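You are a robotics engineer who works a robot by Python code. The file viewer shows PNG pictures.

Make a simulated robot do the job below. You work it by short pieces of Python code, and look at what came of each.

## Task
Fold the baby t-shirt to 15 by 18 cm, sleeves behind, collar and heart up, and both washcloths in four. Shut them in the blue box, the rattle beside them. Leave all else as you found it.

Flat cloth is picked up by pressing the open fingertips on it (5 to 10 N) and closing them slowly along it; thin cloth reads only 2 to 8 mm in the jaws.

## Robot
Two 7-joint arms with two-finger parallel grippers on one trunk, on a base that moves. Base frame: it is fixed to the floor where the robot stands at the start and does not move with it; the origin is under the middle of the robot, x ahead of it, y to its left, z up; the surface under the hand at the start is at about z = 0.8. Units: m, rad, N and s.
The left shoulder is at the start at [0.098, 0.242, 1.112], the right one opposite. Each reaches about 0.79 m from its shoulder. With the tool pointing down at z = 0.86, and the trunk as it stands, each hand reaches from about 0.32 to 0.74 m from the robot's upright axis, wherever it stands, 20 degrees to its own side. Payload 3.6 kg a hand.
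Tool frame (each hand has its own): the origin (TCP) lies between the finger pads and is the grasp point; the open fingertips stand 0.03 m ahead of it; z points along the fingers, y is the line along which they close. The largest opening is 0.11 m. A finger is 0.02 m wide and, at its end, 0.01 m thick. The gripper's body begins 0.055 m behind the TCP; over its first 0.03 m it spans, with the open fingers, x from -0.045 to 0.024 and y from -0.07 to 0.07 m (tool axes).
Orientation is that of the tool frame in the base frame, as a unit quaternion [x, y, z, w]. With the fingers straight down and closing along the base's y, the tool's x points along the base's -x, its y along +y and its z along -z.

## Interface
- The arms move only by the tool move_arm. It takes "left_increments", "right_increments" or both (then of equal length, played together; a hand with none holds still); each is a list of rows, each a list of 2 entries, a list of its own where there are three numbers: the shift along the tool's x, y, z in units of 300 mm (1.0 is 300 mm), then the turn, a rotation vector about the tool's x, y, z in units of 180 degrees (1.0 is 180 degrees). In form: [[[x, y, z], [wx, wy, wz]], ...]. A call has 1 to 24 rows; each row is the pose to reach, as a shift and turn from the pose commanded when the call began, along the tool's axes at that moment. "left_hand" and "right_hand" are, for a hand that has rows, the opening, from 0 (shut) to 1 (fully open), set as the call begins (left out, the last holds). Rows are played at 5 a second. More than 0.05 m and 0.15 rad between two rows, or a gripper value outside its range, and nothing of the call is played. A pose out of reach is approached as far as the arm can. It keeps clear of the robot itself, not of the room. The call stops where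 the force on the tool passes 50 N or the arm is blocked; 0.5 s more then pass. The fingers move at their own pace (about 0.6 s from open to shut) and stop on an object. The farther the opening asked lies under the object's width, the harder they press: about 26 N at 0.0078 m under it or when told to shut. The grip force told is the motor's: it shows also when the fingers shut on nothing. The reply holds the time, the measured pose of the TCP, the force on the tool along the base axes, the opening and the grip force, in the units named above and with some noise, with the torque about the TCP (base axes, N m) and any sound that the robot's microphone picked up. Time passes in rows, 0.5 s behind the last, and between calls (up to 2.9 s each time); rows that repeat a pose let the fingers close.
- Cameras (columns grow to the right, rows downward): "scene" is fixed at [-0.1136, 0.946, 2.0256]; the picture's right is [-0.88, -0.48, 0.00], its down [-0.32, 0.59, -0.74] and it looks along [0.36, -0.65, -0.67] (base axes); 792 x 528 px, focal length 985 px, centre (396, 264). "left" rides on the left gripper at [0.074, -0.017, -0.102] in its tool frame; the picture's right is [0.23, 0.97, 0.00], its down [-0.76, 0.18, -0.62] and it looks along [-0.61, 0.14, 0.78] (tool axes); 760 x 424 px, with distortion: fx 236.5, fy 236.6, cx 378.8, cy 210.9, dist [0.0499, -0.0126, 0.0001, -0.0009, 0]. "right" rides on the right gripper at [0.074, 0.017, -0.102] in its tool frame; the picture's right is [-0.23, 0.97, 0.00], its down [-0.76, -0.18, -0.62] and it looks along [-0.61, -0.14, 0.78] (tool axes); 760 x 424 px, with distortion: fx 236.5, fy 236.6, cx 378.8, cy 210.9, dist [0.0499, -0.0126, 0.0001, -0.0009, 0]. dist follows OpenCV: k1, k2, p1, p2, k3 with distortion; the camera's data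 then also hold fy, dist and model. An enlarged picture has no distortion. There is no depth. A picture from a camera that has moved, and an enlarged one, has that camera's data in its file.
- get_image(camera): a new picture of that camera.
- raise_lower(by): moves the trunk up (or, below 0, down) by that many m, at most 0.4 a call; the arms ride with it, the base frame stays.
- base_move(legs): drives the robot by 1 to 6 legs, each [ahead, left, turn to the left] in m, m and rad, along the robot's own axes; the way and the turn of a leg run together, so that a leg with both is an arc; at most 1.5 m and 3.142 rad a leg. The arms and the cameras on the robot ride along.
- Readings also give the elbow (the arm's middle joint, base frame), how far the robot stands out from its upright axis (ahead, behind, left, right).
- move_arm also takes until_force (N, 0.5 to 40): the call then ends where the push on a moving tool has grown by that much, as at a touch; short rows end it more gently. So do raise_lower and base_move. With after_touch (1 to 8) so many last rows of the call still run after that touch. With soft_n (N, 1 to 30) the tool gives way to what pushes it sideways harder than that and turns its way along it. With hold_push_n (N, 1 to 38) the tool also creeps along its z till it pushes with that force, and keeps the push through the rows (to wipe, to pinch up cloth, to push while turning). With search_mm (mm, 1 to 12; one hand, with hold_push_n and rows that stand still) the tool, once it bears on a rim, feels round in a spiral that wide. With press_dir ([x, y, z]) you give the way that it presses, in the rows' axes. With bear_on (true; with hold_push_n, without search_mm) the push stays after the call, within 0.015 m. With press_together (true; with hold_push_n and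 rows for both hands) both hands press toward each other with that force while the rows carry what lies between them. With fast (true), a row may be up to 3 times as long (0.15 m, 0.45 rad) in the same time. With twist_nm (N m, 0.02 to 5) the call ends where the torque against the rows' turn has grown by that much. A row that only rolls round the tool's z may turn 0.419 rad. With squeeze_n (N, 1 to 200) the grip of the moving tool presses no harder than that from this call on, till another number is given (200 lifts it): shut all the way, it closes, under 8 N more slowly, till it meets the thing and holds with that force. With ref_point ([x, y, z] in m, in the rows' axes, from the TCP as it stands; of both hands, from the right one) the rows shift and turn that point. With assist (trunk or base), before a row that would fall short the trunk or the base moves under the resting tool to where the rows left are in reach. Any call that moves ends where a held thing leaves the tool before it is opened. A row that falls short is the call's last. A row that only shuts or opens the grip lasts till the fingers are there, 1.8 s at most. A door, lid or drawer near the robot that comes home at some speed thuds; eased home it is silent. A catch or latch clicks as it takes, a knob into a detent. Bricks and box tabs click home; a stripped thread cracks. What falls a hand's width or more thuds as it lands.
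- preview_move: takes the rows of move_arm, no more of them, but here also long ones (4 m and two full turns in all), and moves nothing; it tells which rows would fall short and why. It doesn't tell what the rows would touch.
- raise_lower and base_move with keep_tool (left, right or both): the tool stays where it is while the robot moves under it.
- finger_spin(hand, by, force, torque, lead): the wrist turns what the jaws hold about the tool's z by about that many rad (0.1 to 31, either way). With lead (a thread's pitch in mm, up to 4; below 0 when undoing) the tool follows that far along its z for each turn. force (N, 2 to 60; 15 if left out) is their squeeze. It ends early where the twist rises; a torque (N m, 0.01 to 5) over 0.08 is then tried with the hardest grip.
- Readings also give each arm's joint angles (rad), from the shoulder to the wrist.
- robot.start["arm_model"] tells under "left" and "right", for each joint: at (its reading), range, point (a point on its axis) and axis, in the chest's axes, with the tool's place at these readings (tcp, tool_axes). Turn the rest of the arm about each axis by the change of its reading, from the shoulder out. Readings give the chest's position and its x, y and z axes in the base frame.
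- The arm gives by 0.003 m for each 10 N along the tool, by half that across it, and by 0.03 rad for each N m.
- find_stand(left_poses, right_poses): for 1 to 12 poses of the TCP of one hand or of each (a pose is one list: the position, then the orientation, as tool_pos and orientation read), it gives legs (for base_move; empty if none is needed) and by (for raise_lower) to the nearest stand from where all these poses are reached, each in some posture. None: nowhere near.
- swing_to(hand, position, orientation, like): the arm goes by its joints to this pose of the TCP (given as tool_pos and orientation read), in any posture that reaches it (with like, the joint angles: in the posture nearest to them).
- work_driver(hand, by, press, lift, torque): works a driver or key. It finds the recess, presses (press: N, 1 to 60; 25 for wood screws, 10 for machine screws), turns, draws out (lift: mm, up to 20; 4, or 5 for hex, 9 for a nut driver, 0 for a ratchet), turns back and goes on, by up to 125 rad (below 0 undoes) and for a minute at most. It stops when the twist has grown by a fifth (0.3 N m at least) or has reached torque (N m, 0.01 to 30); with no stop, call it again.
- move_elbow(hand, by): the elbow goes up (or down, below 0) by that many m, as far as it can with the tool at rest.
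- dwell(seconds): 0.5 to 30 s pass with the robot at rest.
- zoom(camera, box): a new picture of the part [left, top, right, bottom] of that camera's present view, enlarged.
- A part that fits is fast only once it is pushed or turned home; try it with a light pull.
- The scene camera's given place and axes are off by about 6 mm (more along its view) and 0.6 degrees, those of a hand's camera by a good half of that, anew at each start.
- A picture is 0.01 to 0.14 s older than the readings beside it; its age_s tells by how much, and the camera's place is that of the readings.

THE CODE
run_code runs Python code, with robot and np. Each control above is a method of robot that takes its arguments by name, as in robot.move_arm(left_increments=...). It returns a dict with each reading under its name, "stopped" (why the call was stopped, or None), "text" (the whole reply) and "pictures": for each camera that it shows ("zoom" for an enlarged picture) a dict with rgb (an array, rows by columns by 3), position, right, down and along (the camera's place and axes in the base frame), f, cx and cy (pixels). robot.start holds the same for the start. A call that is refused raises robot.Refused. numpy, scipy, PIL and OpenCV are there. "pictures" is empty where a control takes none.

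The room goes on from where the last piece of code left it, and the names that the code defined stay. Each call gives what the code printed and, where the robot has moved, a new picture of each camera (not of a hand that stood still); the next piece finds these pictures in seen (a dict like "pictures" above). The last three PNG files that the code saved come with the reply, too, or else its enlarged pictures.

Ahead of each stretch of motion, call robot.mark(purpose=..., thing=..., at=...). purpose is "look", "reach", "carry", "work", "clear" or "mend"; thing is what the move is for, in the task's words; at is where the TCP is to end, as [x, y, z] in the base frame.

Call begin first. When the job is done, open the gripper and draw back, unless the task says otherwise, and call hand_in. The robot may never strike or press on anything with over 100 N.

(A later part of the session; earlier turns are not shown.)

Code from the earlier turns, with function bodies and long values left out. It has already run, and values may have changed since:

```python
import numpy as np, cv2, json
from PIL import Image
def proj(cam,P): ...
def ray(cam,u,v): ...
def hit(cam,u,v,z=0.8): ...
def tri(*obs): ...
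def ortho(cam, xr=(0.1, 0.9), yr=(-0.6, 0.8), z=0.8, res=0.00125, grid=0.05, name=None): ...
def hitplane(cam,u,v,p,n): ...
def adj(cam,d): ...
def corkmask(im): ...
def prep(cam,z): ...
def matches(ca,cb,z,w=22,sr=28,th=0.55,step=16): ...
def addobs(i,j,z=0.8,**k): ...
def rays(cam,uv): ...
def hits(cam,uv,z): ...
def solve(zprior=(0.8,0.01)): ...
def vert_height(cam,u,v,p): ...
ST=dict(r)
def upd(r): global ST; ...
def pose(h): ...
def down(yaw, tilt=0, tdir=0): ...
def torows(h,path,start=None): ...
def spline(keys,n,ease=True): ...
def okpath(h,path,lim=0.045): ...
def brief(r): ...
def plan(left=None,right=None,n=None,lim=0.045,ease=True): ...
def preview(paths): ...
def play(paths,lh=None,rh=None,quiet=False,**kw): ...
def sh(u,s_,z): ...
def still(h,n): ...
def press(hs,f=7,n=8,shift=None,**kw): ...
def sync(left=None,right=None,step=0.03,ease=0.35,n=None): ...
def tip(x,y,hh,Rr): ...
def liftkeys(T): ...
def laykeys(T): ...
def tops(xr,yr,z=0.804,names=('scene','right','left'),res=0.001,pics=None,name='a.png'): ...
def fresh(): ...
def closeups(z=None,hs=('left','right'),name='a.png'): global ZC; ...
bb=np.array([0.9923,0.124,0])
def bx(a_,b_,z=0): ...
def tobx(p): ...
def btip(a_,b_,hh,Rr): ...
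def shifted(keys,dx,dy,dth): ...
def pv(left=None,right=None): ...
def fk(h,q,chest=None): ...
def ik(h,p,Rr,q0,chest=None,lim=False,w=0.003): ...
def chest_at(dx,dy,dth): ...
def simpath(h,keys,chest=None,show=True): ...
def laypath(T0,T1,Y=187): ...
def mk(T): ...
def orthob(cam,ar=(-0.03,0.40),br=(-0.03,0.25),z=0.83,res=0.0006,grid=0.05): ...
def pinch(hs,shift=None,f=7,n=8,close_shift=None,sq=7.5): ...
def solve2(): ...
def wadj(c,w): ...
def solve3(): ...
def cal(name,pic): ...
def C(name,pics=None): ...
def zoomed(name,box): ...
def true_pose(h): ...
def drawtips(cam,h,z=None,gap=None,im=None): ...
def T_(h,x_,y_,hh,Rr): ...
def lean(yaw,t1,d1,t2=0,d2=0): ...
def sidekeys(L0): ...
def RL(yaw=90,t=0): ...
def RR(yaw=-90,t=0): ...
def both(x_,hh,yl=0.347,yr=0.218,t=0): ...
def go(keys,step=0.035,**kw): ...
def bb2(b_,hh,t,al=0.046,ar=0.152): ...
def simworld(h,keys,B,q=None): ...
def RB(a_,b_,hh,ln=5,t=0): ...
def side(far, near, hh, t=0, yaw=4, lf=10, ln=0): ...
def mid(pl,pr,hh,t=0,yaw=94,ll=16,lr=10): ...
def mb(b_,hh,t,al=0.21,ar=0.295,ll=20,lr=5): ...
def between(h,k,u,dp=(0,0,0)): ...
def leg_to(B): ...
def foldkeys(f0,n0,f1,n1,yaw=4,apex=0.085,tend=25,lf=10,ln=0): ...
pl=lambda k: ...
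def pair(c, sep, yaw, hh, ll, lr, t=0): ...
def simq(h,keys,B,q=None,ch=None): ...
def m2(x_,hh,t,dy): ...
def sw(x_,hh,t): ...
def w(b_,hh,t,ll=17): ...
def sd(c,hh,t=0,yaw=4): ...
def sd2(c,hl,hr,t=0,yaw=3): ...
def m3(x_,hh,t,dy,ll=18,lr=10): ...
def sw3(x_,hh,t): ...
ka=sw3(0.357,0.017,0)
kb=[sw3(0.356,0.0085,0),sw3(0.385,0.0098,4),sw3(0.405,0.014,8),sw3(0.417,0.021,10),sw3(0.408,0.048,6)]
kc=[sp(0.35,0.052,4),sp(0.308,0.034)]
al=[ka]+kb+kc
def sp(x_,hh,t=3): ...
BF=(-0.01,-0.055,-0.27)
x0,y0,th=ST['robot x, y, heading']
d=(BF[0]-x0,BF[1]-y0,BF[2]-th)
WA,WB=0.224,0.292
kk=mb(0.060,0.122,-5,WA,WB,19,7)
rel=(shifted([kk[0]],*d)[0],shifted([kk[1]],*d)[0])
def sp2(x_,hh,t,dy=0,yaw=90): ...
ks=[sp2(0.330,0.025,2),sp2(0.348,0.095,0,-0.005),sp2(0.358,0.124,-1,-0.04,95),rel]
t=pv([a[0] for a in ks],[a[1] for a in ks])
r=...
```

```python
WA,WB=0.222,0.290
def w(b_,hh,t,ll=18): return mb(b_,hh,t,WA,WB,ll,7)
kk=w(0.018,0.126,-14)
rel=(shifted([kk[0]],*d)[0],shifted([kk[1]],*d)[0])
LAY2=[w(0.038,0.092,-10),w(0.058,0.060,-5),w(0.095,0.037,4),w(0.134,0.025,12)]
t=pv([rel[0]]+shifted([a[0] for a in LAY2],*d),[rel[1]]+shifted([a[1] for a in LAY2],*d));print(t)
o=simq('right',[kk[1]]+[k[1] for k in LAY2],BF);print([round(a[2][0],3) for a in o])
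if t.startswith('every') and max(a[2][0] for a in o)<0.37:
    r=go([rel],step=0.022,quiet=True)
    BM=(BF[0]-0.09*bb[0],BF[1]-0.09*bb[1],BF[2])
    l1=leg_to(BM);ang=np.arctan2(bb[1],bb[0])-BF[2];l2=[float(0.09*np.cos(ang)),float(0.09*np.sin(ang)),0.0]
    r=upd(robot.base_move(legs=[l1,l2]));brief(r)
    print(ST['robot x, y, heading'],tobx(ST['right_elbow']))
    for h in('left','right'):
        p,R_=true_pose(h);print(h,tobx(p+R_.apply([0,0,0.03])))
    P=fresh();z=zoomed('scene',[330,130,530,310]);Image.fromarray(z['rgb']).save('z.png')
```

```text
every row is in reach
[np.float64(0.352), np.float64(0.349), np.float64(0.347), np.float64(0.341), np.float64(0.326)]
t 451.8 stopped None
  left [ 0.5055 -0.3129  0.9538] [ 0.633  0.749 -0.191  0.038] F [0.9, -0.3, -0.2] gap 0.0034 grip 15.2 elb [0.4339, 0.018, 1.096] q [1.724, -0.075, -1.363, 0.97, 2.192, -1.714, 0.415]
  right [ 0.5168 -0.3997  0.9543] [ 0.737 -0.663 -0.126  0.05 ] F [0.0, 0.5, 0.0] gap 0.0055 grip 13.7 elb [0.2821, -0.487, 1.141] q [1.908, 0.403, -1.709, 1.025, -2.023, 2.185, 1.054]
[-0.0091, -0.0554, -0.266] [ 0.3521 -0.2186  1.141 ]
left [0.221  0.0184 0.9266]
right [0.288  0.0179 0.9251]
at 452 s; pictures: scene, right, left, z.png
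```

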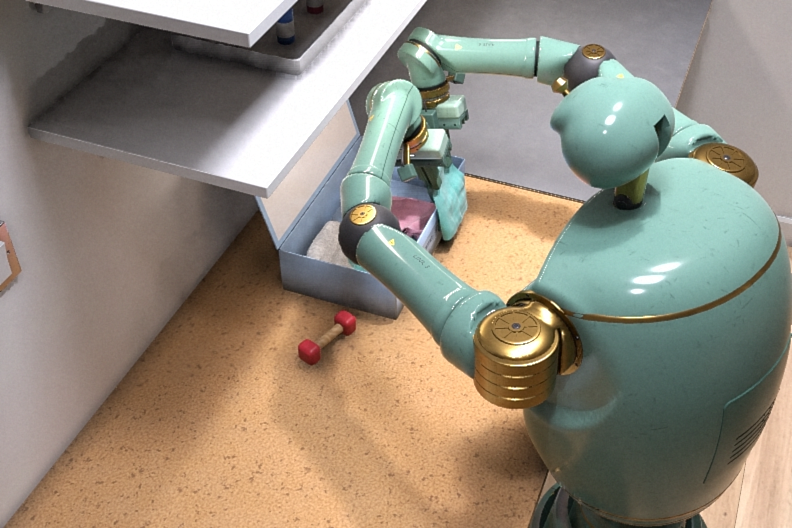

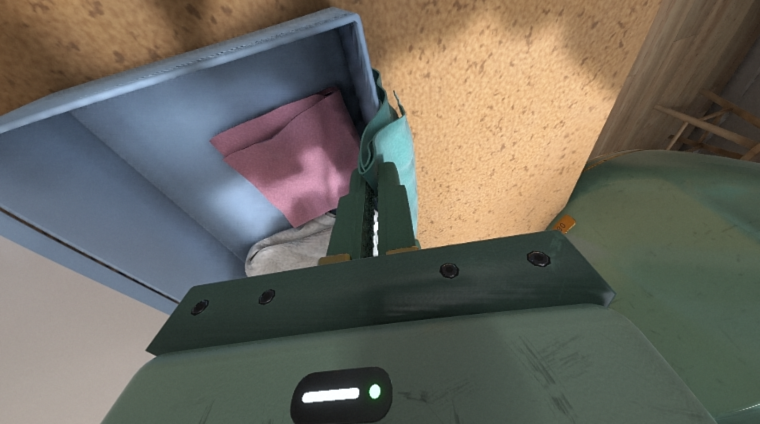

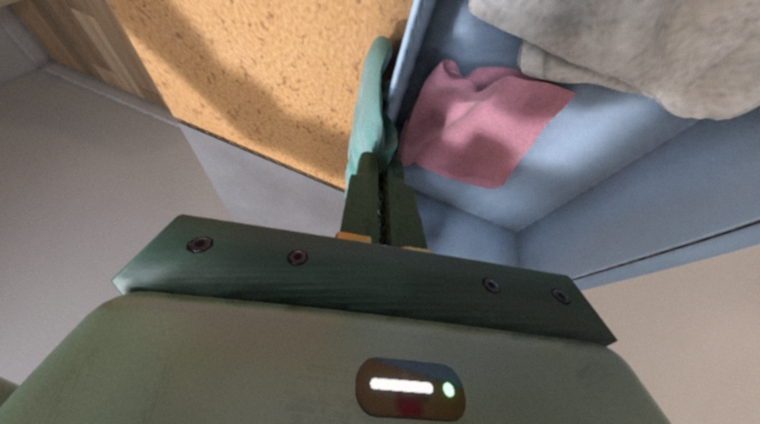

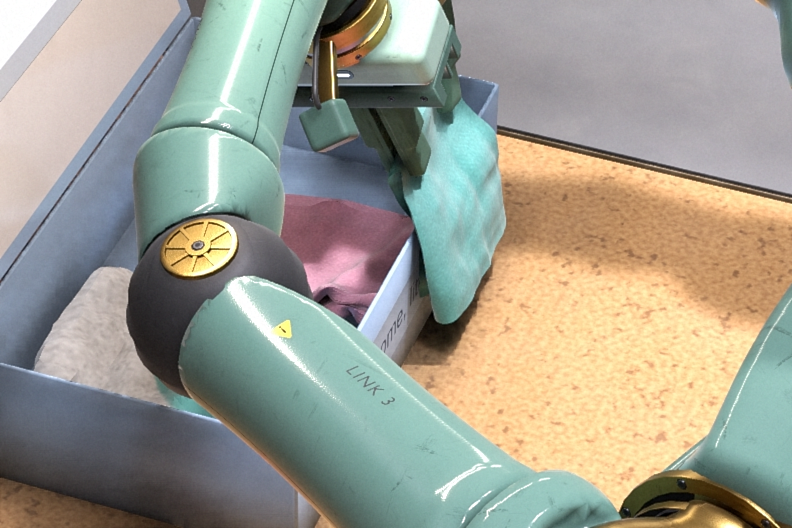

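```python
WA,WB=0.222,0.289
LAY2=[w(0.042,0.095,-10),w(0.064,0.062,-5),w(0.098,0.038,4),w(0.134,0.026,12)]
t=pv([a[0] for a in LAY2],[a[1] for a in LAY2]);print(t)
if t.startswith('every'):
    r=go(LAY2,step=0.014)
    P=fresh();z=zoomed('scene',[330,130,530,310]);Image.fromarray(z['rgb']).save('z.png')
    Image.fromarray(np.hstack([orthob(C(n,P),ar=(0.10,0.39),z=0.815) for n in('left','right')])).save('a.png')
```

```text
every row is in reach
t 455.1 stopped None
  left [ 0.6075 -0.3021  0.8547] [ 0.665  0.724 -0.025  0.183] F [0.4, 0.3, 0.7] gap 0.0034 grip 15.2 elb [0.4211, 0.003, 1.0559] q [1.604, -0.134, -1.485, 0.754, 1.639, -1.361, 0.082]
  right [ 0.6185 -0.3884  0.8555] [ 0.749 -0.652  0.025 -0.118] F [-0.3, -0.2, 0.6] gap 0.0055 grip 13.8 elb [0.2959, -0.4591, 1.0638] q [1.628, 0.304, -1.464, 0.829, -2.075, 1.525, 1.223]
  > left joints allow a turn about the tool's z of: [2.967, -2.967]
  > right joints allow a turn about the tool's z of: [1.92, -4.189]
at 455 s; pictures: scene, right, left, z.png, a.png
```

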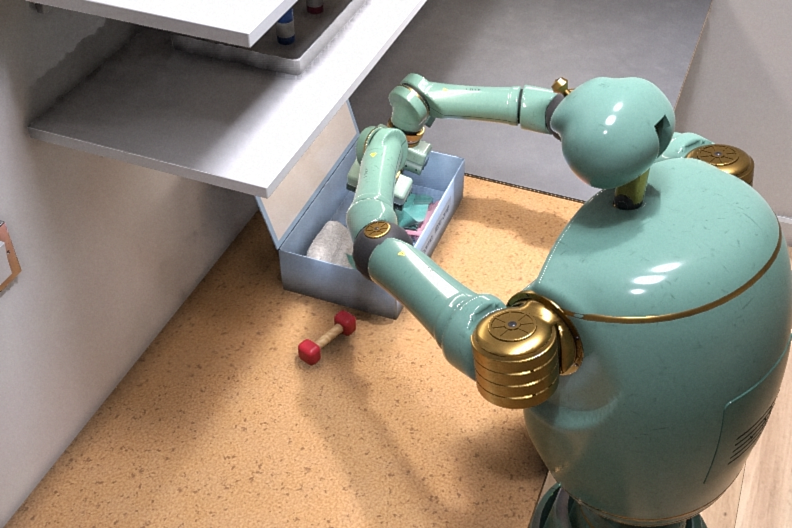

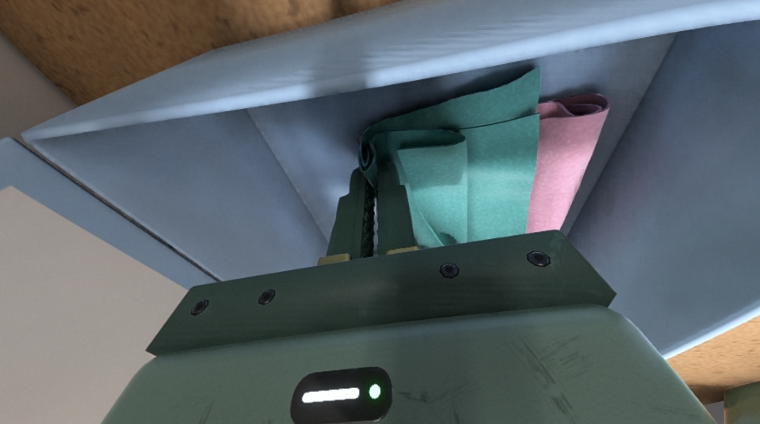

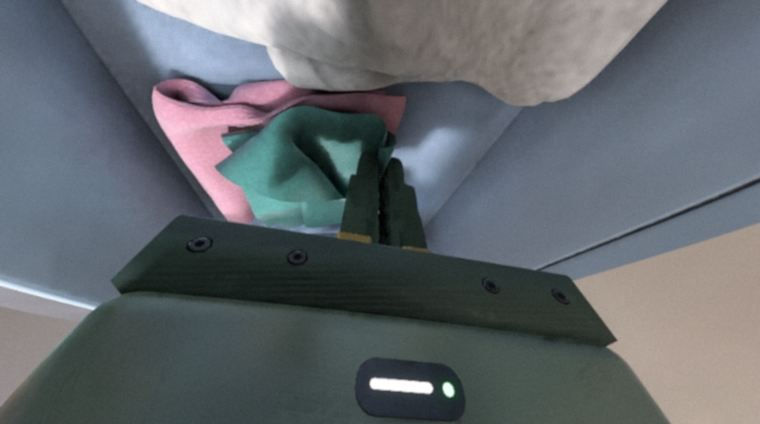

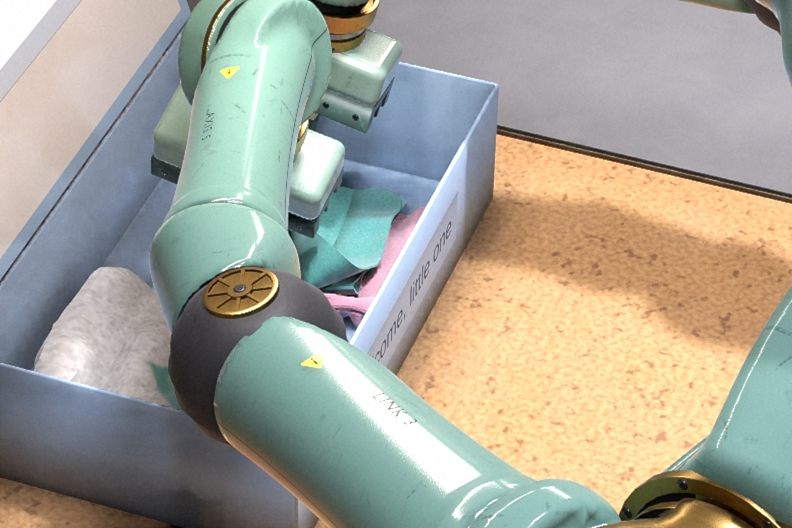

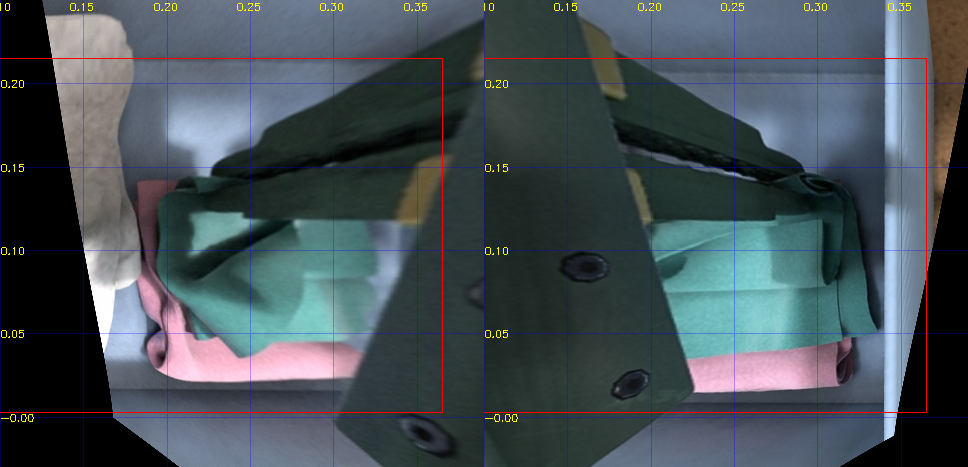

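```python
ks=[w(0.134,0.07,10),w(0.136,0.142,8)]
t=pv([a[0] for a in ks],[a[1] for a in ks]);print(t)
if t.startswith('every'):
    robot.mark(purpose='mend',thing='folded teal washcloth, let it hang straight',at=list(map(float,ks[-1][1][0])))
    r=go(ks,step=0.022)
    P=fresh();z=zoomed('scene',[330,130,530,310]);Image.fromarray(z['rgb']).save('z.png')
    zl=zoomed('left',[290,10,500,190]);zr=zoomed('right',[290,70,460,190])
    Image.fromarray(np.vstack([zl['rgb'],zr['rgb']])).save('z1.png')
```

```text
every row is in reach
t 457.2 stopped None
  left [ 0.6113 -0.3     0.9698] [ 0.66   0.731 -0.053  0.165] F [0.7, 0.5, 0.2] gap 0.0034 grip 15.4 elb [0.425, 0.0001, 1.1181] q [1.796, -0.14, -1.388, 0.712, 1.888, -1.606, 0.122]
  right [ 0.6235 -0.3878  0.972 ] [ 0.747 -0.658  0.    -0.094] F [-0.1, 0.2, 0.3] gap 0.0055 grip 13.7 elb [0.3119, -0.4319, 1.134] q [1.862, 0.204, -1.532, 0.635, -2.028, 1.829, 1.031]
  > left joints allow a turn about the tool's z of: [3.142, -2.967]
  > right joints allow a turn about the tool's z of: [2.094, -4.014]
at 459 s; pictures: scene, right, left, z.png, z1.png
```

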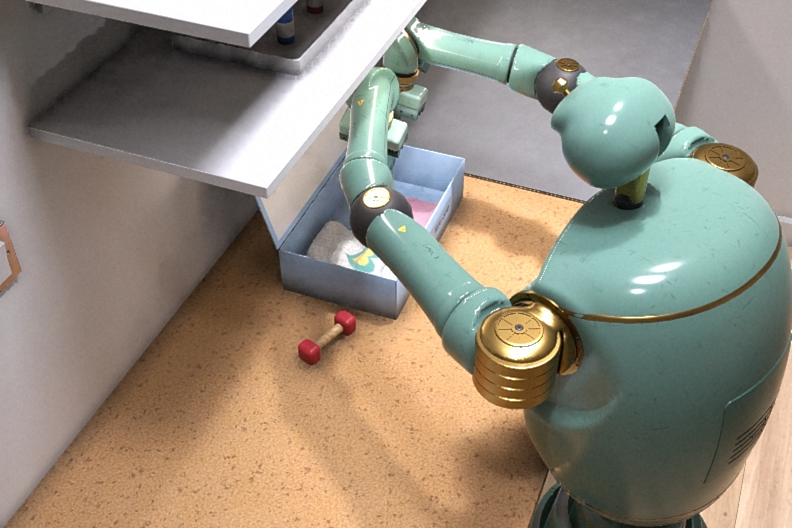

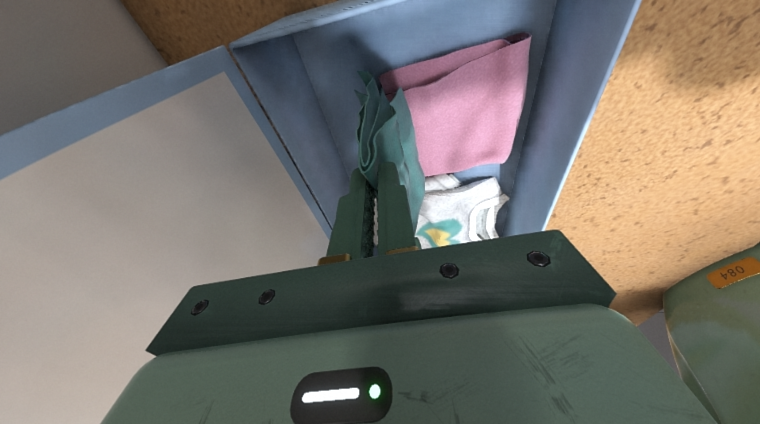

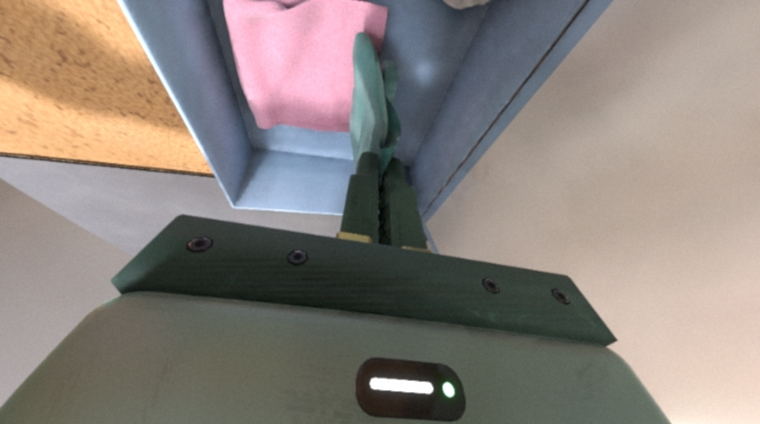

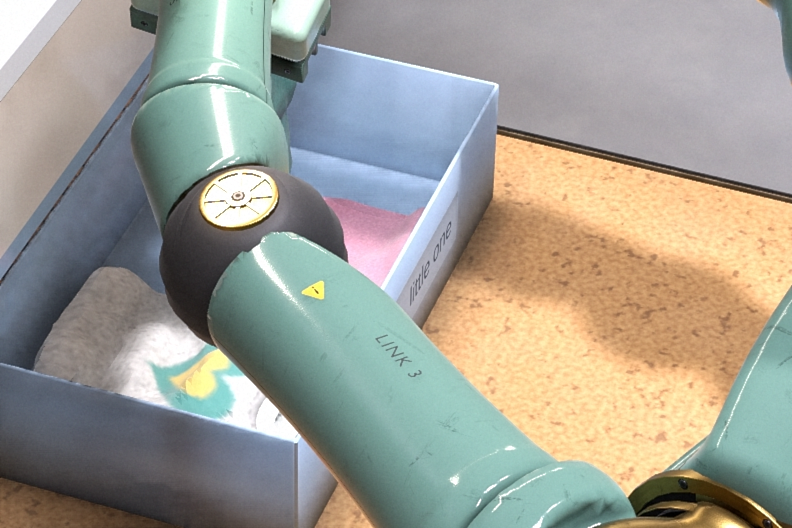

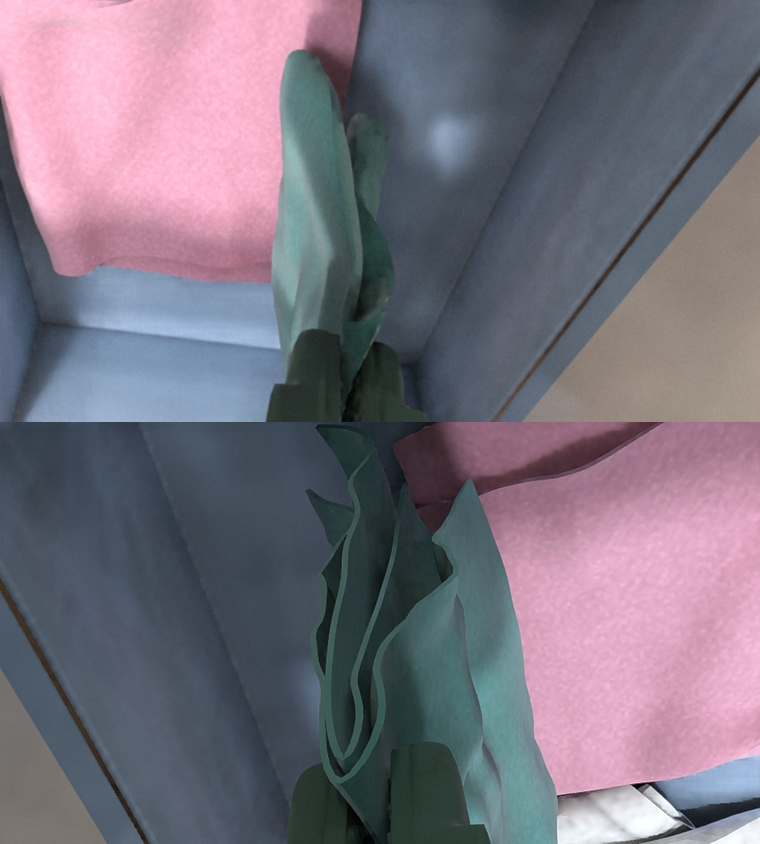

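```python
WA,WB=0.221,0.288
ks=[w(0.184,0.126,21),w(0.178,0.102,19),w(0.150,0.099,14),w(0.122,0.094,8),w(0.088,0.074,0,17),w(0.058,0.047,-7,16),w(0.042,0.028,-10,16)]
t=pv([a[0] for a in ks],[a[1] for a in ks]);print(t)
o=simq('right',[k[1] for k in ks],ST['robot x, y, heading']);print([round(a[2][0],3) for a in o])
if t.startswith('every') and max(a[2][0] for a in o)<0.372:
    robot.mark(purpose='carry',thing='folded teal washcloth onto the pink one',at=list(map(float,ks[-1][1][0])))
    r=go(ks,step=0.014)
    P=fresh();z=zoomed('scene',[330,130,530,310]);Image.fromarray(z['rgb']).save('z.png')
    Image.fromarray(np.hstack([orthob(C(n,P),ar=(0.10,0.39),z=0.815) for n in('left','right')])).save('a.png')
    zl=zoomed('left',[350,80,600,250]);zr=zoomed('right',[190,100,420,260])
    Image.fromarray(np.vstack([zl['rgb'],zr['rgb']])).save('z1.png')
```

```text
every row is in reach
[np.float64(0.303), np.float64(0.301), np.float64(0.319), np.float64(0.327), np.float64(0.332), np.float64(0.334), np.float64(0.337)]
t 463.9 stopped None
  left [ 0.5283 -0.3116  0.8561] [ 0.643  0.749 -0.154  0.048] F [0.8, 0.3, -0.1] gap 0.0034 grip 15.1 elb [0.4192, 0.0009, 1.049] q [1.574, -0.141, -1.407, 0.798, 1.983, -1.587, 0.215]
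  right [ 0.5389 -0.3969  0.8571] [ 0.741 -0.663 -0.105  0.026] F [0.3, -0.1, 0.2] gap 0.005 grip 14.6 elb [0.293, -0.47, 1.0851] q [1.717, 0.34, -1.677, 0.902, -2.016, 1.923, 1.121]
  > left joints allow a turn about the tool's z of: [3.142, -2.967]
  > right joints allow a turn about the tool's z of: [1.92, -4.014]
at 464 s; pictures: scene, right, left, z.png, a.png, z1.png
```

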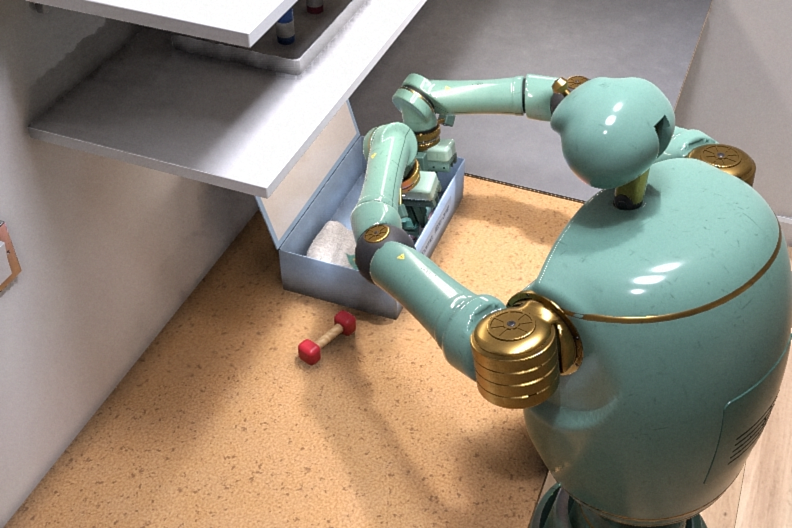

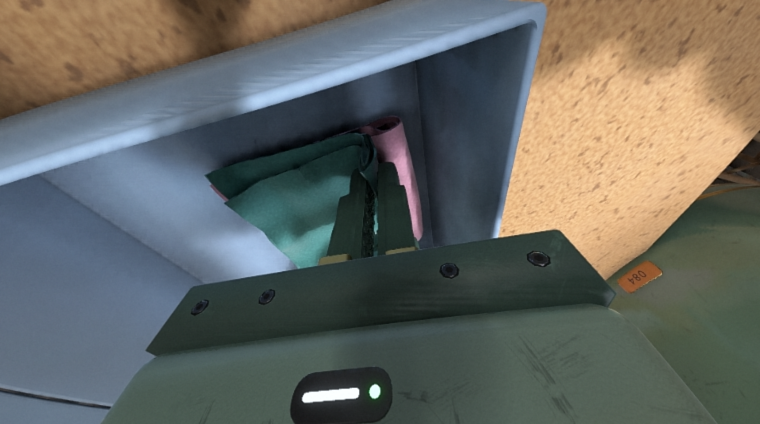

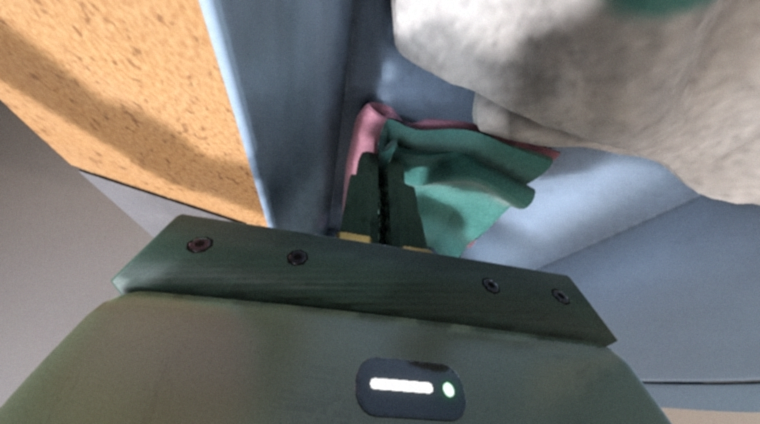

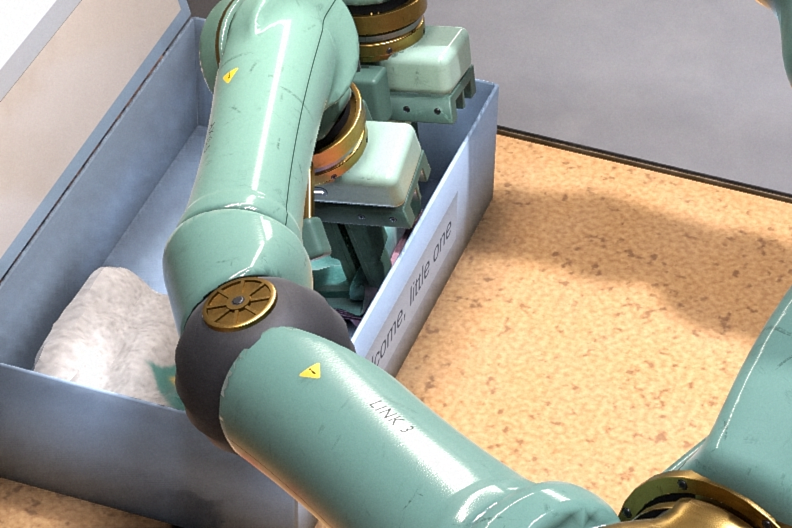

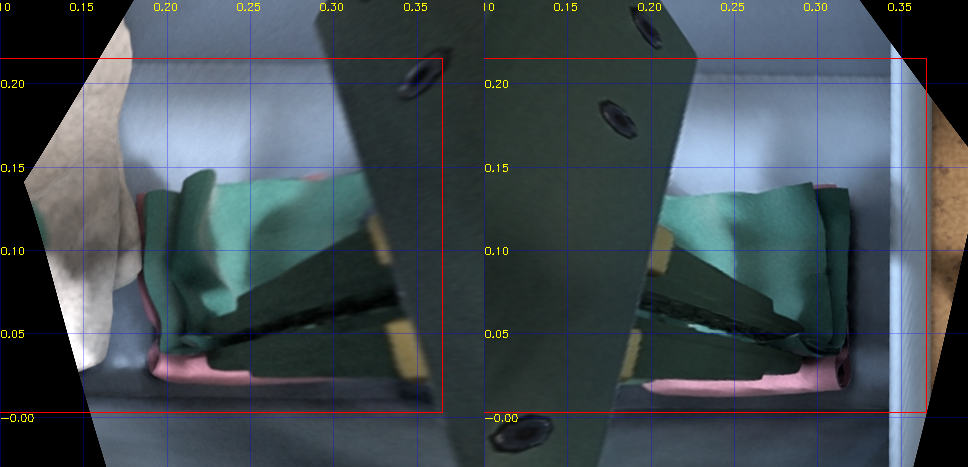

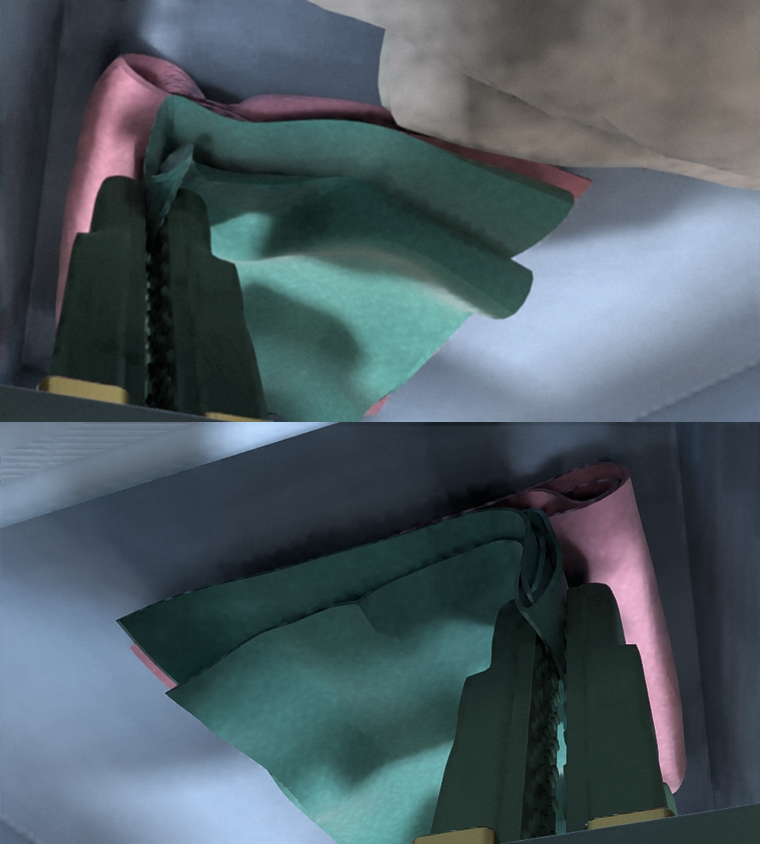

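```python
k1=w(0.041,0.027,-10,16)
ks=[w(0.031,0.031,-10,16),w(0.034,0.066,-9,16),w(0.062,0.128,-3,17)]
t=pv([a[0] for a in ks],[a[1] for a in ks]);print(t)
if t.startswith('every'):
    robot.mark(purpose='clear',thing='folded teal washcloth',at=list(map(float,ks[-1][1][0])))
    r=play(sync([k1[0]],[k1[1]],n=3),lh=0.022,rh=0.022,quiet=True)
    if not r['stopped']: r=go(ks,step=0.02)
    print(tobx(ST['right_elbow']))
    P=fresh()
    Image.fromarray(np.hstack([orthob(C(n,P),ar=(0.10,0.39),z=0.815) for n in('left','right')])).save('a.png')
    zl=zoomed('left',[300,10,560,190]);zr=zoomed('right',[250,60,470,220])
    Image.fromarray(np.vstack([zl['rgb'],zr['rgb']])).save('z1.png')
    zs=zoomed('scene',[280,295,380,375]);Image.fromarray(zs['rgb']).save('z2.png')
```

```text
every row is in reach
t 466.9 stopped None
  left [ 0.5438 -0.3102  0.9573] [ 0.653  0.742 -0.118  0.092] F [0.6, 0.1, 0.1] gap 0.0224 grip 0.1 elb [0.43, 0.0102, 1.108] q [1.766, -0.105, -1.395, 0.894, 2.063, -1.696, 0.326]
  right [ 0.5544 -0.3942  0.958 ] [ 0.747 -0.662 -0.062 -0.019] F [0.0, -0.2, 0.0] gap 0.0221 grip 0.0 elb [0.2849, -0.4831, 1.1381] q [1.888, 0.387, -1.637, 0.998, -2.005, 1.983, 1.141]
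  > left joints allow a turn about the tool's z of: [3.316, -2.967]
  > right joints allow a turn about the tool's z of: [1.92, -4.189]
[ 0.3486 -0.2153  1.1381]
at 467 s; pictures: scene, right, left, a.png, z1.png, z2.png
```

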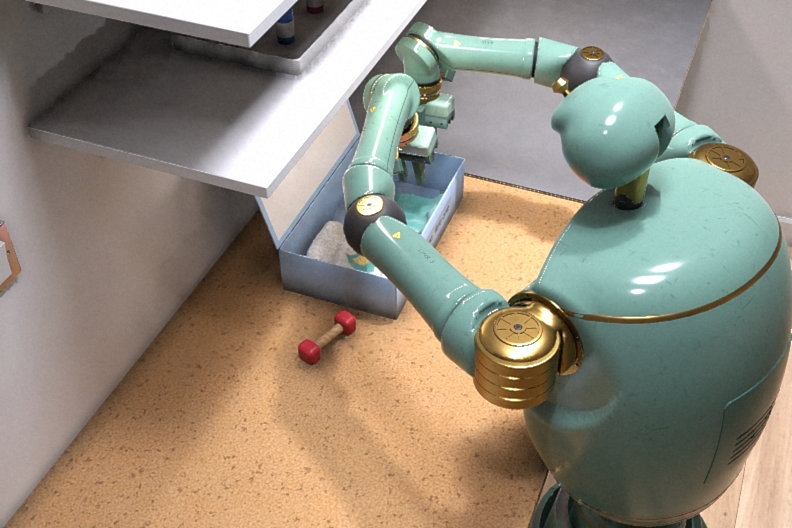

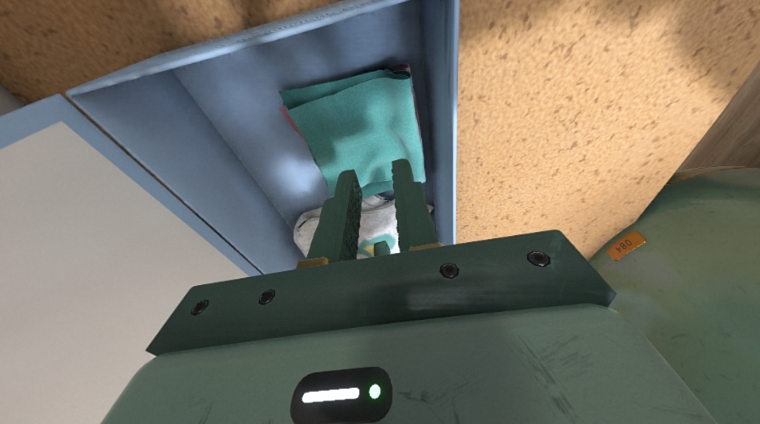

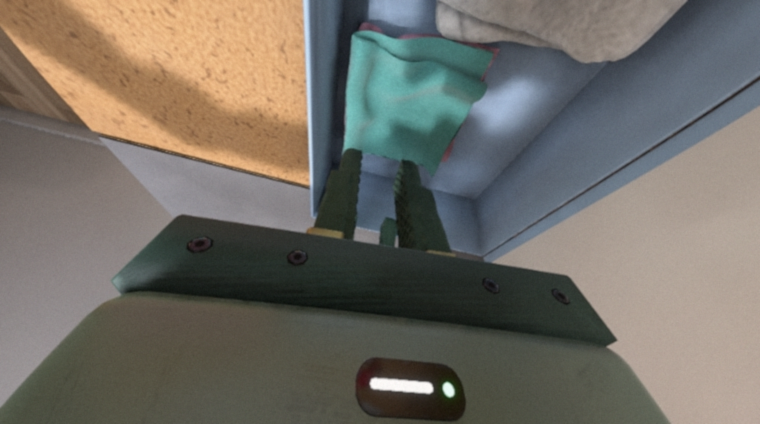

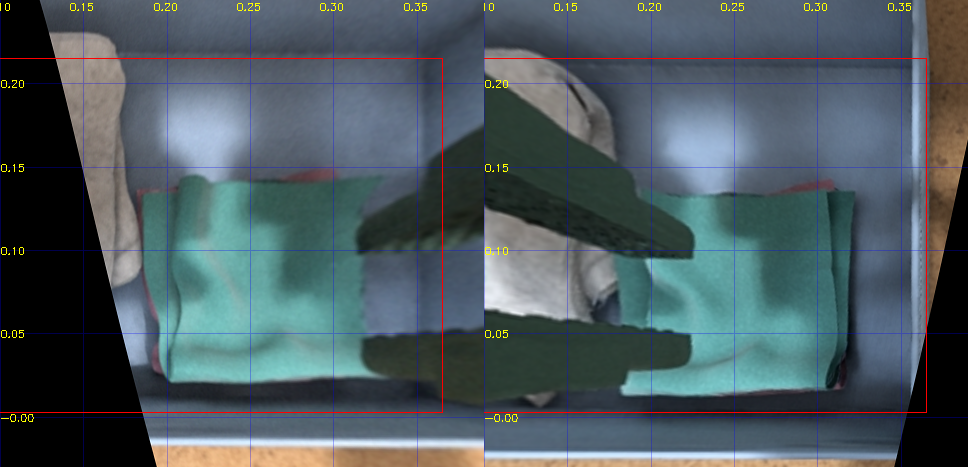

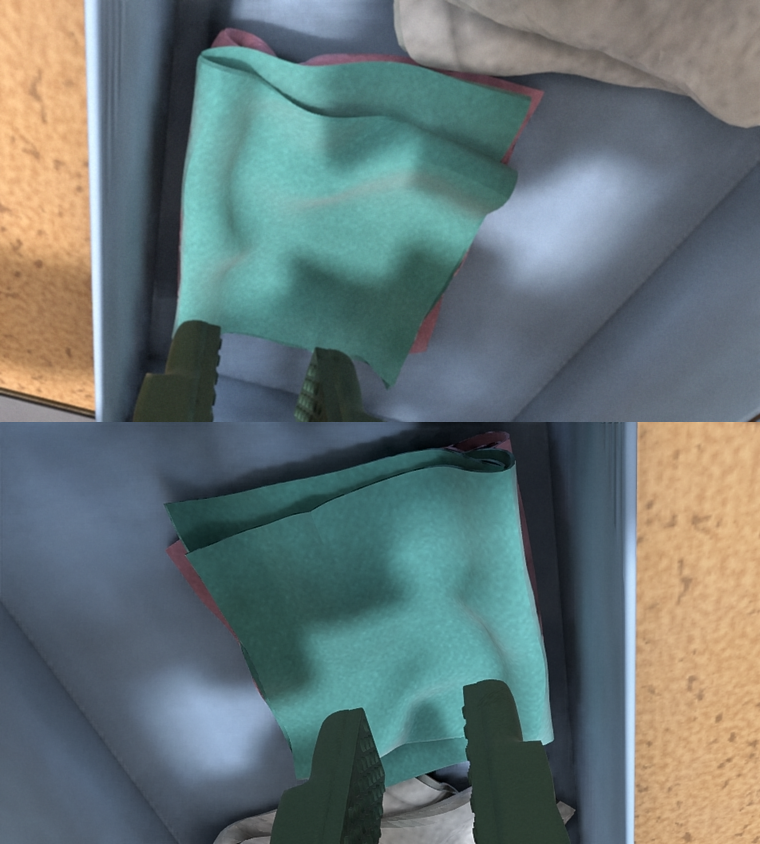

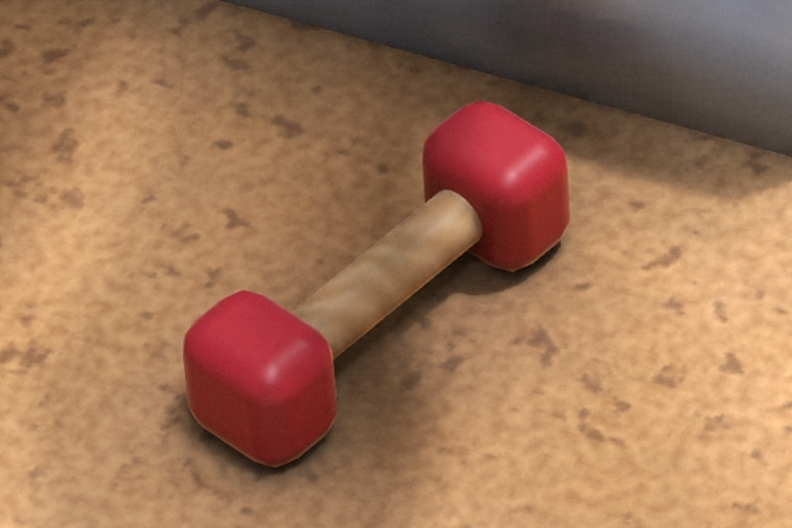

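```python
H1=hit(zs,260,378,0.8165);H2=hit(zs,497,186,0.8165);print(H1,H2,np.linalg.norm(H1-H2))
for u,v in[(185,345),(335,400)]: print(hit(zs,u,v,0.8165))
print('handle w',np.linalg.norm(hit(zs,372,250,0.8165)-hit(zs,412,297,0.8165)))
RC=(H1+H2)/2;ax=np.degrees(np.arctan2(*(H1-H2)[[1,0]]));print(RC,ax)
def RG(p,hh,yaw,t=22,lr=12):
    # handle centre at p (height hh), 7 mm up from the fingertips
    R_=lean(yaw+180,lr,yaw,t,yaw-90);q=np.array([p[0],p[1],0.8+hh])+R_.apply([0,0,0.006])
    return T_('right',q[0],q[1],q[2]-0.8,R_)
park=T_('left',0.36,0.27,0.16,down(110))
Rk=[RG((0.535,-0.25),0.14,92,10,10),RG((0.505,-0.04),0.125,ax+2,20),RG((0.518,RC[1]),0.06,ax),RG(RC,0.018,ax)]
Lk=[T_('left',0.50,-0.12,0.14,lean(97,14,277)),T_('left',0.42,0.14,0.155,lean(104,6,284)),T_('left',0.38,0.23,0.16,down(108)),park]
print(pv(Lk,Rk))
PL=bx(0.268,0.182)
Rk2=[RG((RC[0],RC[1]),0.07,ax),RG((0.56,-0.05),0.135,ax+4),RG(bx(0.18,0.15),0.135,95),RG(bx(0.262,0.176),0.09,97),RG(PL,0.02,97)]
print(pv(Lk+[park]*5,Rk+Rk2))
o=simq('right',Rk+Rk2,ST['robot x, y, heading'])
for a in o: print(np.round(a[0],2),np.round(a[2],3),np.round(a[3],3))
```

```text
[0.5401 0.0403 0.8165] [ 0.5214 -0.0457  0.8165] 0.08795481005942203
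[0.5628 0.0395 0.8165]
[0.5196 0.0379 0.8165]
handle w 0.019883943502377894
[ 0.5308 -0.0027  0.8165] 77.74073863491213
every row is in reach
every row is in reach
[ 1.78  0.39 -1.43  1.49 -2.14  1.75  1.81] [ 0.349 -0.213  1.11 ] [0.185 0.022 1.148]
[ 1.73 -0.08 -1.47  1.54 -2.5   1.73  2.52] [ 0.219 -0.15   1.094] [-0.04  -0.023  1.122]
[ 1.61 -0.21 -1.56  1.37 -2.62  1.62  2.61] [ 0.176 -0.148  1.055] [-0.08  -0.013  1.054]
[ 1.52 -0.23 -1.59  1.26 -2.64  1.53  2.59] [ 0.166 -0.153  1.03 ] [-0.079 -0.     1.012]
[ 1.62 -0.23 -1.54  1.31 -2.59  1.61  2.56] [ 0.171 -0.147  1.062] [-0.079 -0.     1.064]
[ 1.74 -0.11 -1.45  1.32 -2.45  1.65  2.35] [ 0.209 -0.148  1.099] [-0.022  0.024  1.129]
[ 1.71  0.3  -1.36  1.18 -2.16  1.52  1.59] [ 0.327 -0.198  1.092] [0.225 0.07  1.129]
[ 1.66  0.26 -1.33  0.79 -2.05  1.45  1.21] [ 0.315 -0.192  1.076] [0.309 0.098 1.084]
[ 1.56  0.17 -1.31  0.59 -2.03  1.32  1.11] [ 0.29  -0.183  1.044] [0.315 0.104 1.014]
at 467 s; pictures: scene
```

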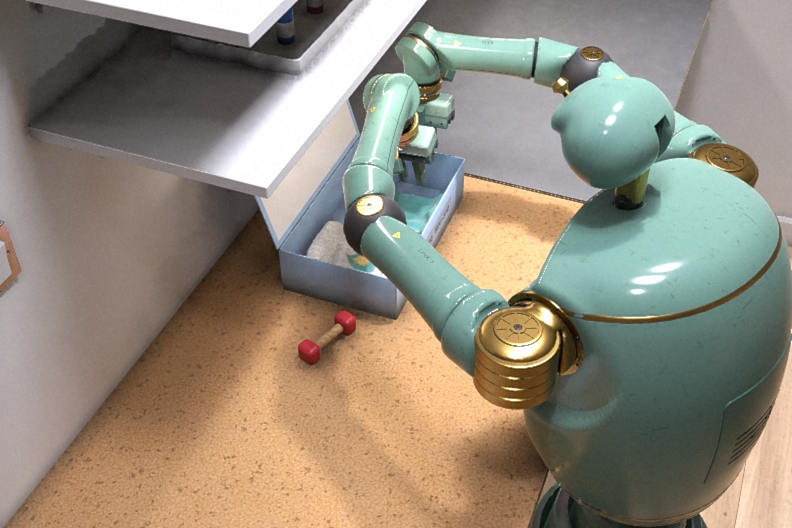

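```python
def campts(p,R_,h='right'):
    s=1 if h=='right' else -1
    c=np.array([0.074,0.017*s,-0.102]);rt=np.array([-0.23*s,0.97,0]);dn=np.array([-0.76,-0.18*s,-0.62]);al=np.array([-0.61,-0.14*s,0.78])
    return np.array([p+R_.apply(c+i*0.022*rt+j*0.022*dn+k*al) for i in(-1,1) for j in(-1,1) for k in(0.003,-0.025)])
g=RG(RC,0.017,ax,20,5);print(np.round([tobx(q) for q in campts(*g)],3))
Rk=[RG((0.535,-0.25),0.14,92,10,8),RG((0.507,-0.04),0.125,ax+2,18,6),RG((0.517,RC[1]+0.002),0.062,ax,20,5)]
Lk=[T_('left',0.49,-0.11,0.14,lean(97,14,277)),T_('left',0.41,0.17,0.155,lean(104,6,284)),park]
t=pv(Lk+[park],Rk+[g]);print(t)
if t.startswith('every'):
    robot.mark(purpose='reach',thing='rattle',at=list(map(float,g[0])))
    r=play(sync(Lk,Rk,step=0.04),rh=0.032)
    P=fresh();zr=zoomed('right',[250,60,500,260]);Image.fromarray(zr['rgb']).save('z1.png')
    tops((0.46,0.60),(-0.09,0.09),z=0.8165,names=('scene','right'),pics=P,res=0.0003)
```

```text
[[-0.009  0.022  0.913]
 [ 0.006  0.006  0.93 ]
 [-0.039  0.03   0.944]
 [-0.024  0.014  0.961]
 [-0.031 -0.012  0.899]
 [-0.017 -0.029  0.917]
 [-0.062 -0.005  0.93 ]
 [-0.047 -0.021  0.947]]
every row is in reach
t 471.7 stopped None
  left [0.3586 0.2746 0.9885] [ 0.574  0.819 -0.002  0.001] F [0.5, -0.2, 0.3] gap 0.0224 grip 0.0 elb [0.1501, 0.464, 1.107] q [1.922, 1.93, -1.372, 2.478, 2.616, -2.258, 0.433]
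  right [ 0.5091 -0.0034  0.8846] [-0.624  0.761 -0.11   0.141] F [-0.4, -0.2, 0.8] gap 0.0321 grip 0.1 elb [0.3288, -0.2721, 1.0742] q [1.662, -0.314, -1.592, 1.223, -2.566, 1.724, 2.538]
  > left joints allow a turn about the tool's z of: [3.665, -3.491]
  > right joints allow a turn about the tool's z of: [0.524, -5.76]
at 472 s; pictures: scene, right, left, z1.png, a.png
```

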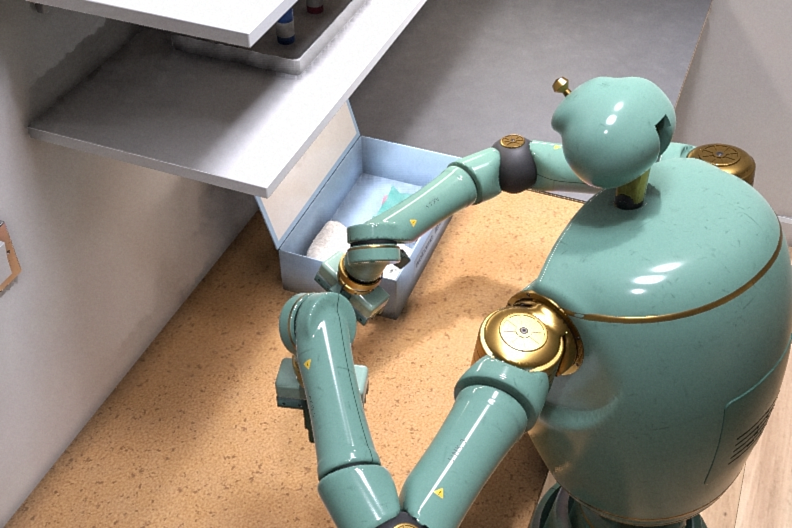

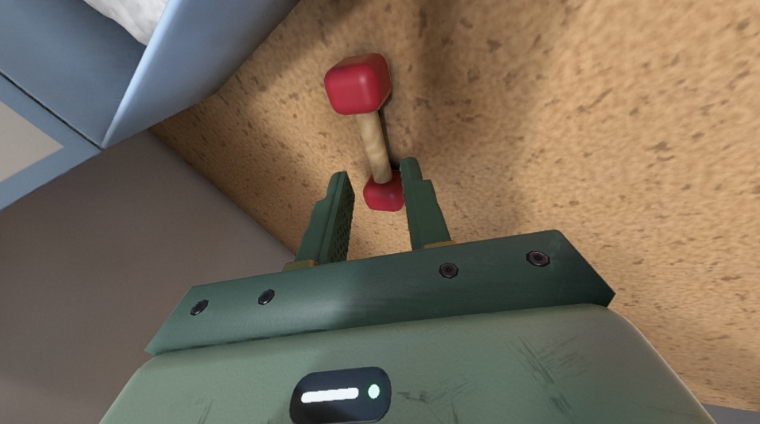

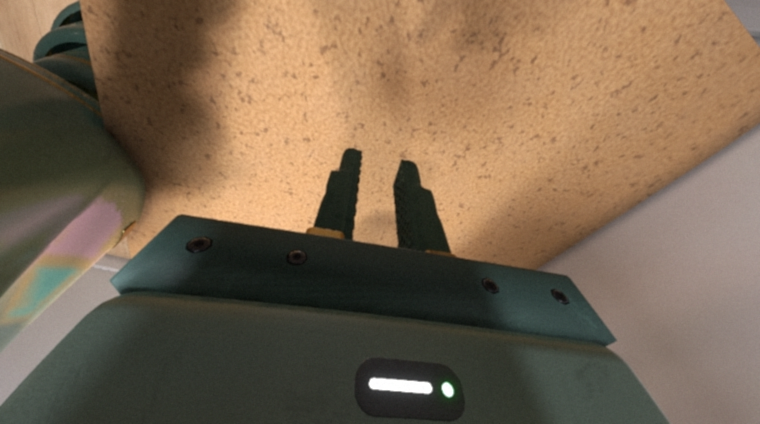

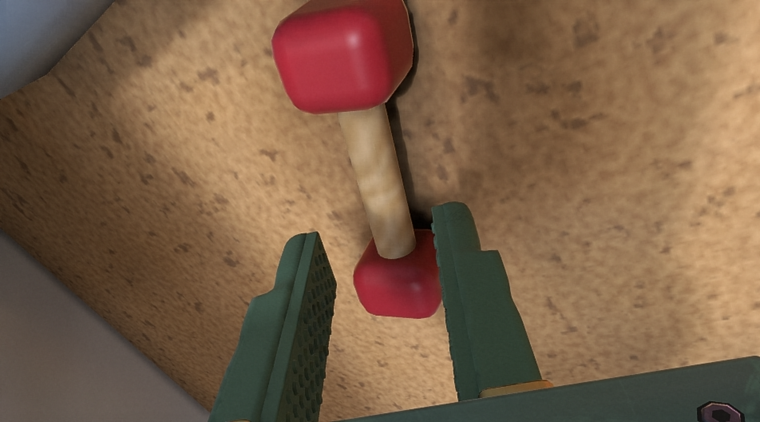

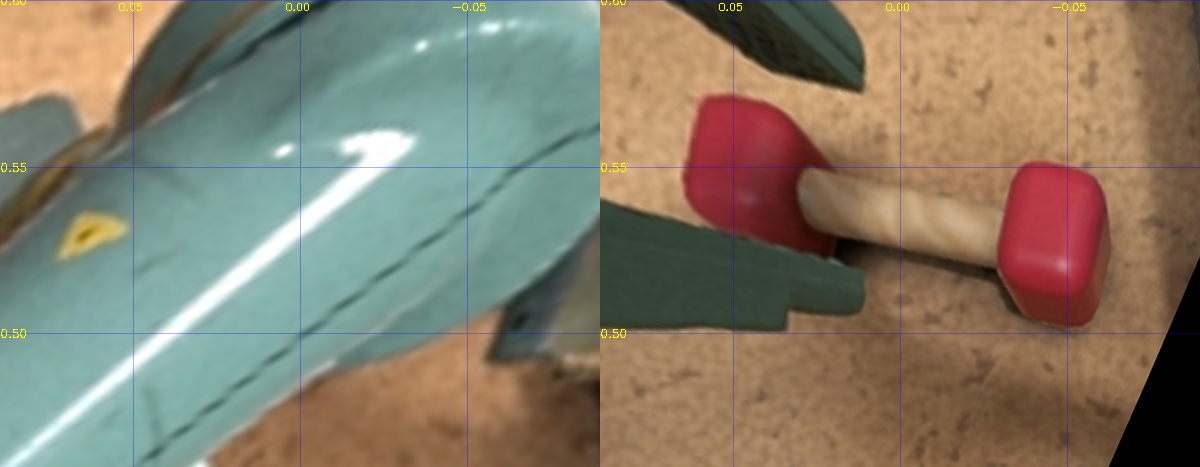

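```python
RC=np.array([0.5328,-0.002,0.817]);g=RG(RC,0.0175,78,20,5)
r=play(sync(None,[g],step=0.015))
if not r['stopped']:
    r=upd(robot.move_arm(right_increments=still('right',3),right_hand=0.0,squeeze_n=16));brief(r)
zr=zoomed('right',[250,30,500,230]);Image.fromarray(zr['rgb']).save('z1.png')
```

```text
t 473.0 stopped None
  left [0.3585 0.2746 0.9886] [ 0.574  0.819 -0.002  0.001] F [0.6, -0.2, 0.1] gap 0.0224 grip 0.0 elb [0.1501, 0.464, 1.107] q [1.92, 1.93, -1.372, 2.478, 2.616, -2.258, 0.433]
  right [ 0.5255 -0.0053  0.8392] [-0.623  0.761 -0.106  0.145] F [-0.4, 0.0, 0.5] gap 0.0321 grip 0.0 elb [0.3229, -0.2641, 1.0451] q [1.56, -0.335, -1.621, 1.105, -2.592, 1.611, 2.524]
  > right joints allow a turn about the tool's z of: [0.524, -5.76]
t 474.3 stopped None
  left [0.3585 0.2747 0.9886] [ 0.574  0.819 -0.002  0.002] F [0.7, 0.0, 0.4] gap 0.0224 grip 0.1 elb [0.1501, 0.464, 1.107] q [1.92, 1.93, -1.372, 2.478, 2.616, -2.258, 0.433]
  right [ 0.5255 -0.005   0.8398] [-0.623  0.761 -0.106  0.144] F [-0.6, -0.1, 0.7] gap 0.0148 grip 15.5 elb [0.323, -0.2631, 1.0449] q [1.562, -0.337, -1.62, 1.103, -2.59, 1.613, 2.52]
  > right joints allow a turn about the tool's z of: [0.524, -5.76]
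at 474 s; pictures: scene, right, z1.png
```

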